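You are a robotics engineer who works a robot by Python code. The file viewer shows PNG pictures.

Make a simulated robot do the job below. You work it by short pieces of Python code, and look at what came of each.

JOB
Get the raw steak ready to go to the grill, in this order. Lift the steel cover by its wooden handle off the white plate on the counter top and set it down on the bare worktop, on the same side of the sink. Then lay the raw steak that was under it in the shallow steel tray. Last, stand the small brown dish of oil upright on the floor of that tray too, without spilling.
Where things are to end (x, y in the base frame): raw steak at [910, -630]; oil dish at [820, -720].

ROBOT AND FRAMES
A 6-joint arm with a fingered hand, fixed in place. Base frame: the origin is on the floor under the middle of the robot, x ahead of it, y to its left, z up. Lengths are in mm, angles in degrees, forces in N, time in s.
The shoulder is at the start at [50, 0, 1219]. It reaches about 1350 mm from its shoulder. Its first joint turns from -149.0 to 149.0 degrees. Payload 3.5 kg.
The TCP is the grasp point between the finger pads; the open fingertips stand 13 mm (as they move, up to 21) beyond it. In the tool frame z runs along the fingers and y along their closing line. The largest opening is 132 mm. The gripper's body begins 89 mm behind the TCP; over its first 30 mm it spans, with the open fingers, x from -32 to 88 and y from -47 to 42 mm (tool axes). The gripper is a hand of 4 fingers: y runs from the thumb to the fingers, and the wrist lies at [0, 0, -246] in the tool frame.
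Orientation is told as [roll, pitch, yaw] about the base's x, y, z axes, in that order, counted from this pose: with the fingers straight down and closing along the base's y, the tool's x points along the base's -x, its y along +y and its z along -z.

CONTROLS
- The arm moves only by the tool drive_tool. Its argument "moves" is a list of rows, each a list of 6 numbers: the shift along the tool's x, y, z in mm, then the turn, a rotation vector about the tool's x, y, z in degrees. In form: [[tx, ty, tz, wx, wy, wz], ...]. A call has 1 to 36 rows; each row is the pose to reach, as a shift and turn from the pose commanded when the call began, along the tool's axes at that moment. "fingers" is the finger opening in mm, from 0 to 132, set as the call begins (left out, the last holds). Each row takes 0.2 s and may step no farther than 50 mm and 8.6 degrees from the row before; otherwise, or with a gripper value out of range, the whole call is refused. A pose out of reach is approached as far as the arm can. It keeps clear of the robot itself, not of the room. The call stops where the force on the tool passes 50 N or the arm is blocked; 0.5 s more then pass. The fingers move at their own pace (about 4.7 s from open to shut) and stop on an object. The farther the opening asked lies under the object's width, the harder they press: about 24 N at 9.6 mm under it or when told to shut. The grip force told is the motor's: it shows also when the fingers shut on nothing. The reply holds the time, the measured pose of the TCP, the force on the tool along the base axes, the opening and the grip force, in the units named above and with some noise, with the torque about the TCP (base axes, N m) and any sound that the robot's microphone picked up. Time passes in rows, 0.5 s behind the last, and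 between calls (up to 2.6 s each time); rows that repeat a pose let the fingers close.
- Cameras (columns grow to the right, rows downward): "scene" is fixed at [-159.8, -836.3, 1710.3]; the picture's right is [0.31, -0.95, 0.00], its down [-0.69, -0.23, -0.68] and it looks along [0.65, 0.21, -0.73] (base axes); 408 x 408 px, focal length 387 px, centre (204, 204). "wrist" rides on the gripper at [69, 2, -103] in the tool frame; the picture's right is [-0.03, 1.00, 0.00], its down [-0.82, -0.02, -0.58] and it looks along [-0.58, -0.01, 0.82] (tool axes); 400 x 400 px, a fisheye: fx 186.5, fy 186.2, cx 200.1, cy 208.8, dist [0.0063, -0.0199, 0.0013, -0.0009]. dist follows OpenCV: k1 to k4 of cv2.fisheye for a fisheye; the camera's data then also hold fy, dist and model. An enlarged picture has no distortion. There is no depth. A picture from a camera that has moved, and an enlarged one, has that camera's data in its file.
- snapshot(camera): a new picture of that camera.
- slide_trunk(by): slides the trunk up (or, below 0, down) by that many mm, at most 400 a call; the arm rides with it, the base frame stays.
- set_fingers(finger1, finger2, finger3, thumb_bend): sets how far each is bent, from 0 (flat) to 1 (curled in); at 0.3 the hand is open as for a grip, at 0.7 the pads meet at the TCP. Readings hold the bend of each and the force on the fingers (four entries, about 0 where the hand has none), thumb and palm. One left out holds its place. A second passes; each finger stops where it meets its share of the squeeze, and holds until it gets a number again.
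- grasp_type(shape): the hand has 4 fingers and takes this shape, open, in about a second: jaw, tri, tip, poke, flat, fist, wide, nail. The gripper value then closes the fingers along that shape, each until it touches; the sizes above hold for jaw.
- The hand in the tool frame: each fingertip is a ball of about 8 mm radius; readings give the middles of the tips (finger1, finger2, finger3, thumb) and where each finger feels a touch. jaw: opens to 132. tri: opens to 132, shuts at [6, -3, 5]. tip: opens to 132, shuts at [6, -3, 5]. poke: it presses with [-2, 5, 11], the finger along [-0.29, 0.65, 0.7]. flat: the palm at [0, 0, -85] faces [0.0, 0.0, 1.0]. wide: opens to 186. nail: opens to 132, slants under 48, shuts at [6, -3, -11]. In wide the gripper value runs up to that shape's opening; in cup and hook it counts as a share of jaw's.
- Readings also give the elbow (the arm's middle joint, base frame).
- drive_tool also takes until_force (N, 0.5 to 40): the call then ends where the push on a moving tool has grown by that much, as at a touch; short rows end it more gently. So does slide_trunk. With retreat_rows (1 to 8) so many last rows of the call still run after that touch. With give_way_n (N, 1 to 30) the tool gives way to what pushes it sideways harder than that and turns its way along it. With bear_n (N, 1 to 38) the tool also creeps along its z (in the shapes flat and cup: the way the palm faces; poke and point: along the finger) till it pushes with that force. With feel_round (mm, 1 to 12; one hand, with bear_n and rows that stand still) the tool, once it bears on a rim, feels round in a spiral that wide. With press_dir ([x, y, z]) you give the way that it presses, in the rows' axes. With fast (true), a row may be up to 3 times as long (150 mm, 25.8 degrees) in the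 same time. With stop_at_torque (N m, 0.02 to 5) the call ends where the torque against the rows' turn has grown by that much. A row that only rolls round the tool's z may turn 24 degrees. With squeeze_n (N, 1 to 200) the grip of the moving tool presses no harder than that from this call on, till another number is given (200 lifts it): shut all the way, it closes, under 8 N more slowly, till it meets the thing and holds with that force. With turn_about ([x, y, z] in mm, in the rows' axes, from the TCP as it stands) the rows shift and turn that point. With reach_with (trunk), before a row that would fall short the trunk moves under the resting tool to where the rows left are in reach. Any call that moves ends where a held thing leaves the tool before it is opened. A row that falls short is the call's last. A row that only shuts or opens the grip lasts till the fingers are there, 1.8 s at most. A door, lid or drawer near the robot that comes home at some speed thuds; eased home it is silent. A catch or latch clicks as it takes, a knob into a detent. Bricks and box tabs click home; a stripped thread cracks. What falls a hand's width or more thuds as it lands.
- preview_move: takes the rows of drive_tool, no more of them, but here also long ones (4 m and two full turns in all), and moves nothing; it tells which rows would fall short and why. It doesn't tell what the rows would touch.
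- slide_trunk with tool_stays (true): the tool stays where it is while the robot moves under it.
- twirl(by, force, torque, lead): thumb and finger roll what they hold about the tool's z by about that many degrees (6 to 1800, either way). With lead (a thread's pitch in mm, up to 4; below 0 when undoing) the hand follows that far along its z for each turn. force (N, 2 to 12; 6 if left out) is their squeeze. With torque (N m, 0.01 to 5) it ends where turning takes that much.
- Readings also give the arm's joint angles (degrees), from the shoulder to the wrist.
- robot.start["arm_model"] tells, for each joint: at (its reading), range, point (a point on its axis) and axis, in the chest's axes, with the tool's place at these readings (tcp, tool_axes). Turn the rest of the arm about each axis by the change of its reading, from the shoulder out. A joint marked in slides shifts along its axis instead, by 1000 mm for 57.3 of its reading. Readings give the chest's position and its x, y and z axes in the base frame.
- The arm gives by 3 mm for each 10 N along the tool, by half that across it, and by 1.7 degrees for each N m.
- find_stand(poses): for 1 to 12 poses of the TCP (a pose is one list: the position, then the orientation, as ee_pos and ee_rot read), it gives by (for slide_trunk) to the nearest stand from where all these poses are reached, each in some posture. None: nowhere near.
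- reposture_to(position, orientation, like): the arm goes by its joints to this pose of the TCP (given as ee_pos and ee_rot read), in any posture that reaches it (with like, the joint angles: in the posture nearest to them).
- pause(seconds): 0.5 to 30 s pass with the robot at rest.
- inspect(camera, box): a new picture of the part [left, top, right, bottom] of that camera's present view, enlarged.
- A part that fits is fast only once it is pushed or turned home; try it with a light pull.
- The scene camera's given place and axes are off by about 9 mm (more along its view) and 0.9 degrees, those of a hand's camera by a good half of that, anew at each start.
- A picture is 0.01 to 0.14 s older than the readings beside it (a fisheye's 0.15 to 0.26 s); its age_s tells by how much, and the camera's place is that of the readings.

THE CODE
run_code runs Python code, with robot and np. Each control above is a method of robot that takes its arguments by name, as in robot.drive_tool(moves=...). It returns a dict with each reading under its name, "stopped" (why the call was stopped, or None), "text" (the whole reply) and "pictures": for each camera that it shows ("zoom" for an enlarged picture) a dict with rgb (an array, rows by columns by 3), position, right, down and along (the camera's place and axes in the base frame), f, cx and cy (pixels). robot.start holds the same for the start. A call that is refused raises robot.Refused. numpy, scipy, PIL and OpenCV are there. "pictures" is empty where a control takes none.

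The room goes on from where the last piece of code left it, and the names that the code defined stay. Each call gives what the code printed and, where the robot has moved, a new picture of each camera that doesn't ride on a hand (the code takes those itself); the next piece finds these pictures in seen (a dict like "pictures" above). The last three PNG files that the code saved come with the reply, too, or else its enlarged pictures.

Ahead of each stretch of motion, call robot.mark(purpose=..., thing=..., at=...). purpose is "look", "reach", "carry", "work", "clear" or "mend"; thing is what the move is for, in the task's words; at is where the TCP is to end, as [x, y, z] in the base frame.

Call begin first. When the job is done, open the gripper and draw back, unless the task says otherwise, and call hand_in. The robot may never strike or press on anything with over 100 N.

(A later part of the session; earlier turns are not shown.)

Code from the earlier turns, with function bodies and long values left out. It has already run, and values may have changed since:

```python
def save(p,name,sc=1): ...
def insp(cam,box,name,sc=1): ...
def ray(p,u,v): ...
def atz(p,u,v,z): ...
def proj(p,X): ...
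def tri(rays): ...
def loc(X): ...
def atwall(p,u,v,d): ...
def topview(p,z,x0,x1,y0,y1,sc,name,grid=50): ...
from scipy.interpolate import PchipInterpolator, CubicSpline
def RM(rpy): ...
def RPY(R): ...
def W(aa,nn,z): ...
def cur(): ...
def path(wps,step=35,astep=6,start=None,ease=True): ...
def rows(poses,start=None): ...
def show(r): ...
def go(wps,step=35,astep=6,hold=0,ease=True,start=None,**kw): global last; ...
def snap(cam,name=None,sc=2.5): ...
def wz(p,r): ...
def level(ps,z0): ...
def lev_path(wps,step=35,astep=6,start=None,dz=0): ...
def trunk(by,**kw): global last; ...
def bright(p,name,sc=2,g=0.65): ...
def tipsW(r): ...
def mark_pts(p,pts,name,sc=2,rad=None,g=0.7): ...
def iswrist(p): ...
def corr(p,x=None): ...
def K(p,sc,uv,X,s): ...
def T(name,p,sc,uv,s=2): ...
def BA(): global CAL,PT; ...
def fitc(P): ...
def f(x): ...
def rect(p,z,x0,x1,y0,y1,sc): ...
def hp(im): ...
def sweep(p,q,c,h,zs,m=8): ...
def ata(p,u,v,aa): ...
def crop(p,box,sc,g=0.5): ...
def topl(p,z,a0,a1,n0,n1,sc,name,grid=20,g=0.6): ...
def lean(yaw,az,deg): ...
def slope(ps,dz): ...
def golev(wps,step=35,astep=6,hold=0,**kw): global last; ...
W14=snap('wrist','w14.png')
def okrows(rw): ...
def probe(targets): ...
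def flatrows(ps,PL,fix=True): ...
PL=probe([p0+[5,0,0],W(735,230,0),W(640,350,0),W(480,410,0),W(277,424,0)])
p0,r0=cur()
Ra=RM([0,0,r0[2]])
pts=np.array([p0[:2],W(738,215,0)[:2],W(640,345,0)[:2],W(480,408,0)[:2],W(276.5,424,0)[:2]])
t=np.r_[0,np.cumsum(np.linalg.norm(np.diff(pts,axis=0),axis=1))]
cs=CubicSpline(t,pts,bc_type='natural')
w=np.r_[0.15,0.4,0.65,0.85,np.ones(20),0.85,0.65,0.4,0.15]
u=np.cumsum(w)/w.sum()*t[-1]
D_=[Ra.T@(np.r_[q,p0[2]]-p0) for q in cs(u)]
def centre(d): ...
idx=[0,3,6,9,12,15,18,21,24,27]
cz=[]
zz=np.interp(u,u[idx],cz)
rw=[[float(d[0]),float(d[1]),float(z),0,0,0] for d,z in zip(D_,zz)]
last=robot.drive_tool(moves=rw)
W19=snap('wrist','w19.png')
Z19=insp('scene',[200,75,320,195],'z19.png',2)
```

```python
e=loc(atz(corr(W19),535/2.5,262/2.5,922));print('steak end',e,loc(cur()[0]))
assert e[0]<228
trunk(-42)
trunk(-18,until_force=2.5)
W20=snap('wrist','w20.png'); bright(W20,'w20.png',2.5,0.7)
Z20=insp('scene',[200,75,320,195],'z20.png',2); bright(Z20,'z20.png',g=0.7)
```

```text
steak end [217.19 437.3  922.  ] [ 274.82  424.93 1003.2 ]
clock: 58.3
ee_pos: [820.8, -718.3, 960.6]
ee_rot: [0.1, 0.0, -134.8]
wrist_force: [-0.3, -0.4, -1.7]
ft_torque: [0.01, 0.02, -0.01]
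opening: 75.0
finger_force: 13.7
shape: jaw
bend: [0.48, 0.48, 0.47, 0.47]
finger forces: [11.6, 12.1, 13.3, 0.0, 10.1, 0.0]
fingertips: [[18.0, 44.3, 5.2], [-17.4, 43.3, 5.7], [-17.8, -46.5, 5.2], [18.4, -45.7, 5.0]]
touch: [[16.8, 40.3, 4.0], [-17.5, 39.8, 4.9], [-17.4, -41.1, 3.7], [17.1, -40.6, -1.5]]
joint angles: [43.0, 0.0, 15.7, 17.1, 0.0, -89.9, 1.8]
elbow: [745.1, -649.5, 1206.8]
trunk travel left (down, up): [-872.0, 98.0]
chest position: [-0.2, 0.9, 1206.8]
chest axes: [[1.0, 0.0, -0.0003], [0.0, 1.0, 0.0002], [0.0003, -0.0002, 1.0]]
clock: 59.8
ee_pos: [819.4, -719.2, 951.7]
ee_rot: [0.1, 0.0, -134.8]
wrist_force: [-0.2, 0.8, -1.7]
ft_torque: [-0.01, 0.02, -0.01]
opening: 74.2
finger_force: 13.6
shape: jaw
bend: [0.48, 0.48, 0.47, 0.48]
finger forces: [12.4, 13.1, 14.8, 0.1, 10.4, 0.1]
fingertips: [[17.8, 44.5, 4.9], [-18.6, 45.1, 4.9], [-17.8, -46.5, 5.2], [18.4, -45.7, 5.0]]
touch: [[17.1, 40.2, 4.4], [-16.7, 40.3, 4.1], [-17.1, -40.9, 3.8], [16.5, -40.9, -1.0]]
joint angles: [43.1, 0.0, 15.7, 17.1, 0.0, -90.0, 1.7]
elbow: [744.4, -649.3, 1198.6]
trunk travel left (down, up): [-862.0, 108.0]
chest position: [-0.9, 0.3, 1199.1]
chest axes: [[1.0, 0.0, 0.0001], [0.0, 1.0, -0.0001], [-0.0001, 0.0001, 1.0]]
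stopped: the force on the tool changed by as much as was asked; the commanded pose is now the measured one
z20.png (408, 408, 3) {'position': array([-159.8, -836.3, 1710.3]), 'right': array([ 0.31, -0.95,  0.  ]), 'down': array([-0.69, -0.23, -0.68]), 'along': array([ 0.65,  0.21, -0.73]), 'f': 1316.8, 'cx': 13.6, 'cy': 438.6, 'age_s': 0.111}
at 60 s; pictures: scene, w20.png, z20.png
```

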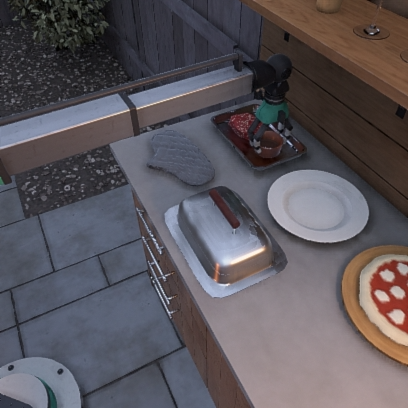

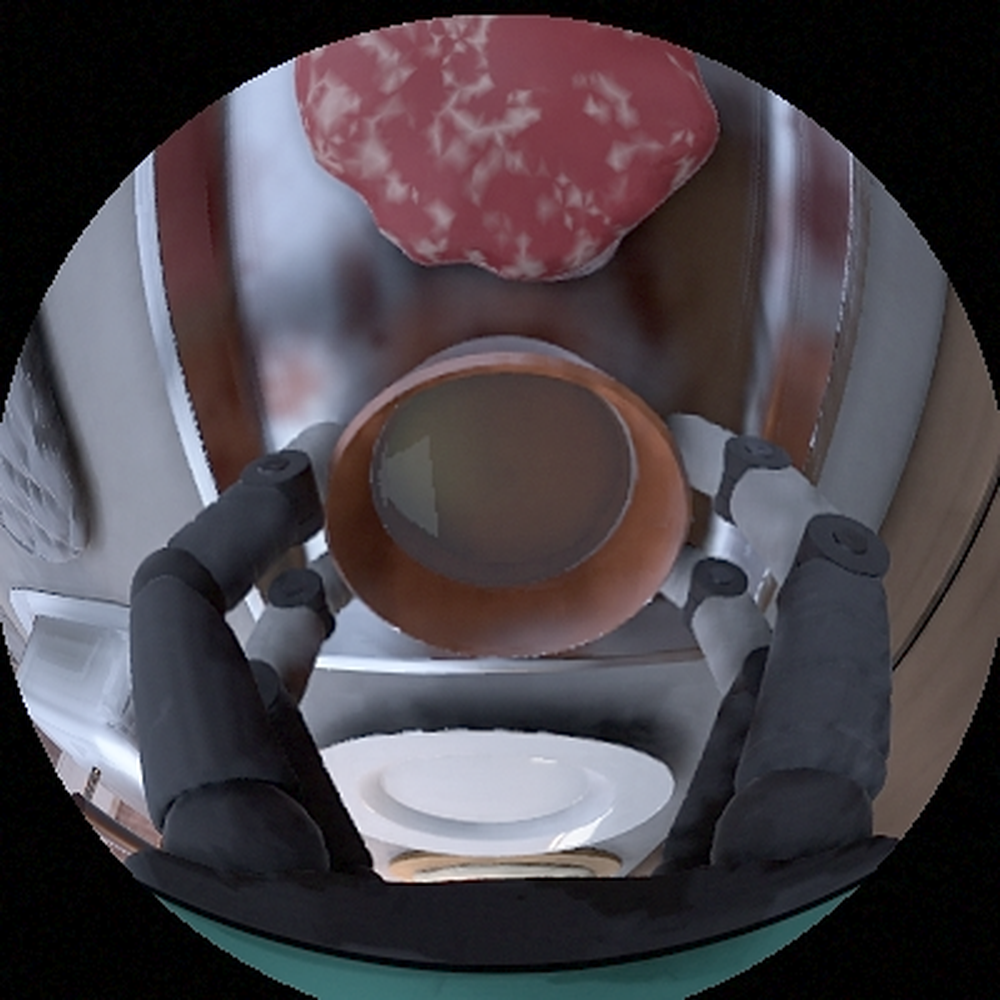

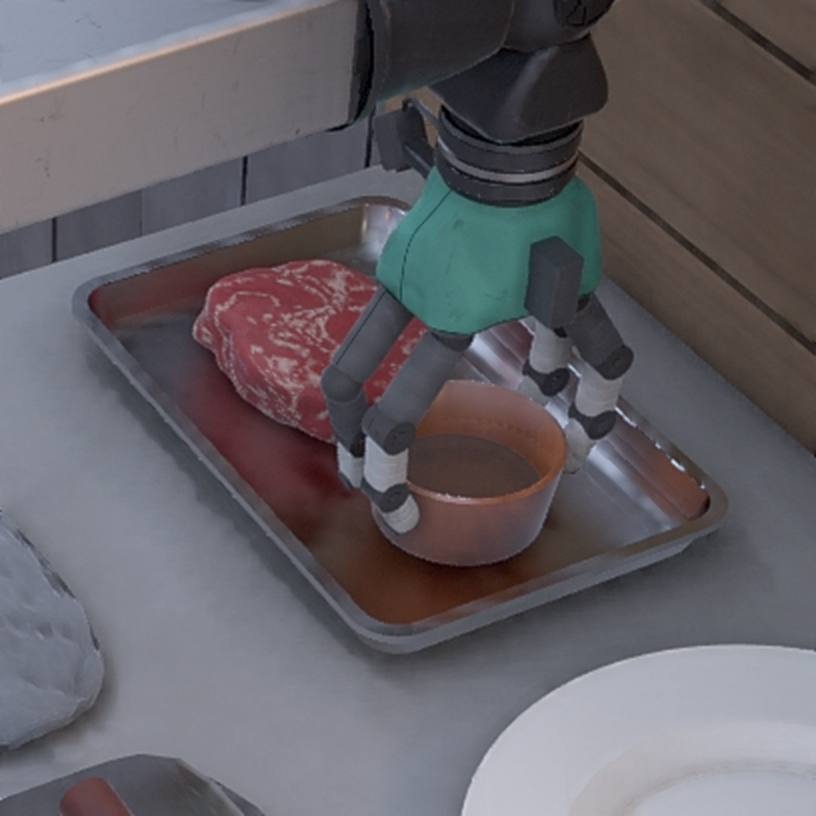

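```python
end=W(275,235,1025)
robot.mark(purpose='clear',thing='oil dish',at=[float(round(v)) for v in end])
last=robot.drive_tool(moves=[[0,0,0,0,0,0]],fingers=110); print(last['opening'],last['wrist_force'],last['finger forces'])
trunk(72)
W21=snap('wrist')
assert abs(last['wrist_force'][2])<1.5
ys=-np.cumsum([12,28,38,38,36,26,12])
rw=[[0,float(y),float(-0.002*y),0,0,0] for y in ys]
print(okrows(rw))
last=robot.drive_tool(moves=rw);show(last)
S9=snap('scene','s9.png')
Z21=insp('scene',[200,85,320,205],'z21.png',2); bright(Z21,'z21.png',g=0.7)
W22=snap('wrist'); bright(W21,'w21.png',2.5,0.7)
```

```text
107.9 [1.1, -0.5, -0.2] [0.0, 0.0, 0.0, 0.1, 0.0, 0.0]
clock: 62.7
ee_pos: [818.6, -719.0, 1023.0]
ee_rot: [0.1, 0.0, -134.8]
wrist_force: [-0.1, -0.4, 0.0]
ft_torque: [0.02, -0.01, -0.01]
opening: 107.9
finger_force: 0.0
shape: jaw
bend: [0.37, 0.37, 0.37, 0.38]
finger forces: [0.0, 0.0, 0.0, 0.1, 0.0, 0.0]
fingertips: [[18.4, 63.5, 4.9], [-17.7, 63.6, 4.3], [-17.9, -63.3, 4.7], [18.5, -63.1, 4.7]]
joint angles: [43.1, 0.0, 15.7, 17.1, 0.0, -89.9, 1.7]
elbow: [746.5, -650.0, 1269.1]
trunk travel left (down, up): [-934.0, 36.0]
chest position: [-1.6, -0.6, 1268.6]
chest axes: [[1.0, 0.0, -0.0001], [0.0, 1.0, 0.0], [0.0001, 0.0, 1.0]]
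True
clock: 64.7
ee_pos: [684.2, -585.7, 1022.3]
ee_rot: [0.1, 0.0, -134.8]
wrist_force: [0.7, -0.5, 0.0]
ft_torque: [-0.01, 0.0, -0.02]
opening: 107.9
finger_force: 0.1
shape: jaw
bend: [0.37, 0.37, 0.37, 0.38]
finger forces: [0.0, 0.1, 0.0, 0.1, 0.1, 0.1]
fingertips: [[18.4, 63.5, 4.9], [-17.7, 63.6, 4.3], [-17.9, -63.3, 4.7], [18.5, -63.1, 4.7]]
joint angles: [42.7, 0.0, 10.3, 11.6, 0.0, -89.9, 2.1]
elbow: [613.6, -515.6, 1268.7]
joints allow a turn about the tool's z of: [170.0, -170.0]
trunk travel left (down, up): [-934.0, 36.0]
chest position: [-1.7, -0.6, 1268.5]
chest axes: [[1.0, 0.0, 0.0], [0.0, 1.0, 0.0], [0.0, 0.0, 1.0]]
z21.png (408, 408, 3) {'position': array([-159.8, -836.3, 1710.3]), 'right': array([ 0.31, -0.95,  0.  ]), 'down': array([-0.69, -0.23, -0.68]), 'along': array([ 0.65,  0.21, -0.73]), 'f': 1316.8, 'cx': 13.6, 'cy': 404.6, 'age_s': 0.114}
at 65 s; pictures: scene, s9.png, z21.png, w21.png
```

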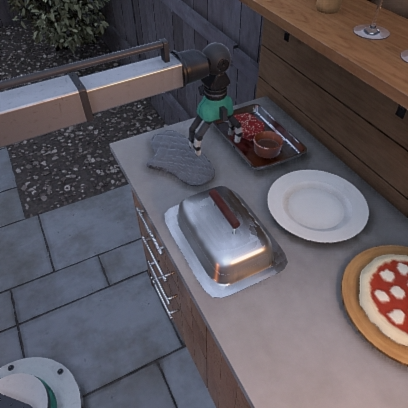

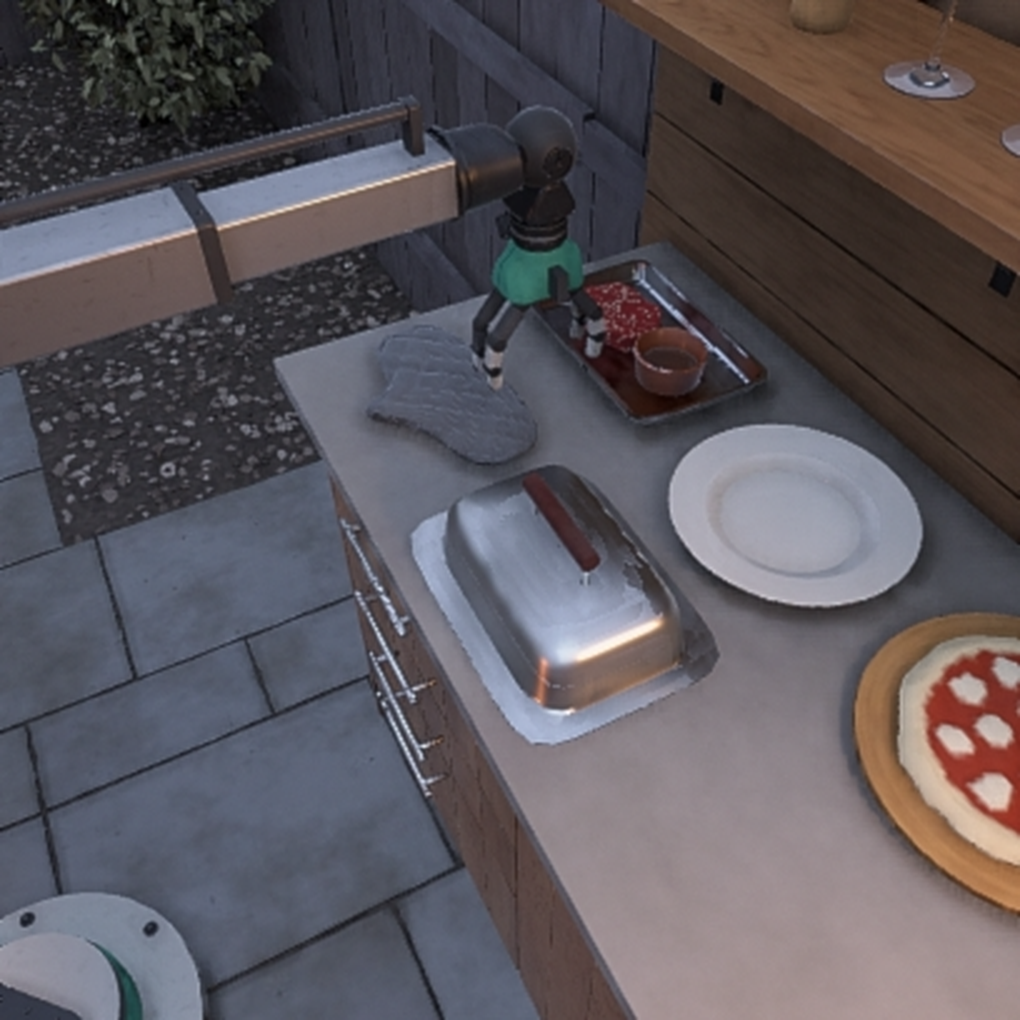

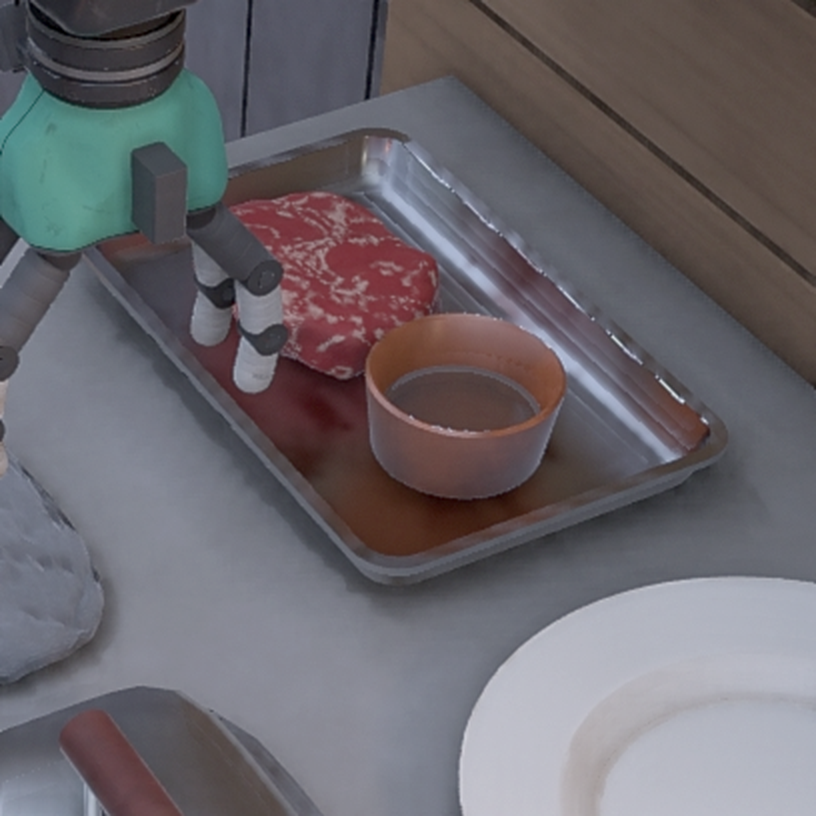

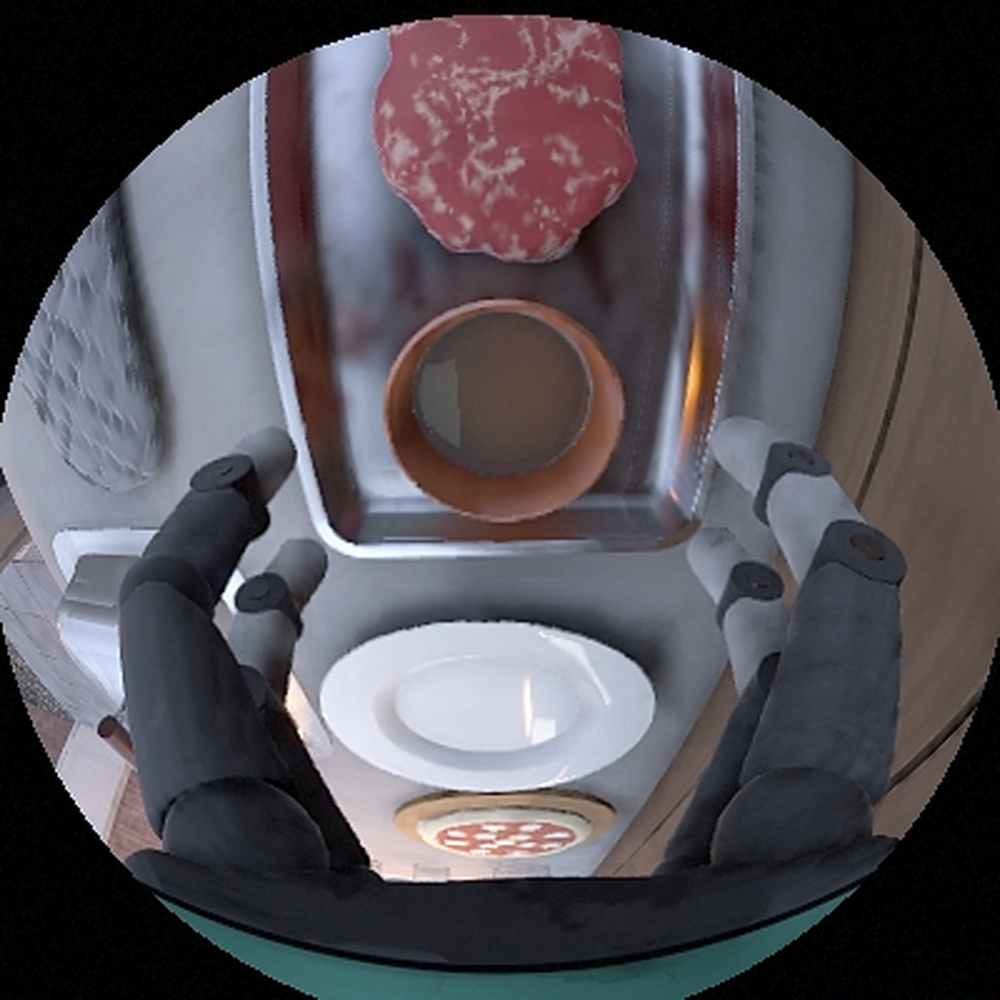

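```python
c21=corr(Z21)
print('dish',fitc([atz(c21,u/2,v/2,964) for u,v in [(365,368),(390,331),(450,313),(520,326),(566,380),(540,421),(475,437),(405,419)]]))
print('dish wrist',fitc([atz(corr(W21),u/2.5,v/2.5,964) for u,v in [(384,410),(420,328),(500,298),(590,330),(625,405),(590,487),(500,522),(420,490)]]))
print('steak',atz(corr(W14),502/2.5,392/2.5,945),atz(c21,325/2,268/2,945))
```

```text
dish (array([ 814.38, -718.01]), np.float64(45.44681361612529))
dish wrist (array([ 821.  , -718.14]), np.float64(45.643956988357765))
steak [ 916.81 -625.23  945.  ] [ 900.8  -632.46  945.  ]
at 65 s; pictures: none, as the robot has not moved
```

Request:
hand_in()

```text
Handed in.
```

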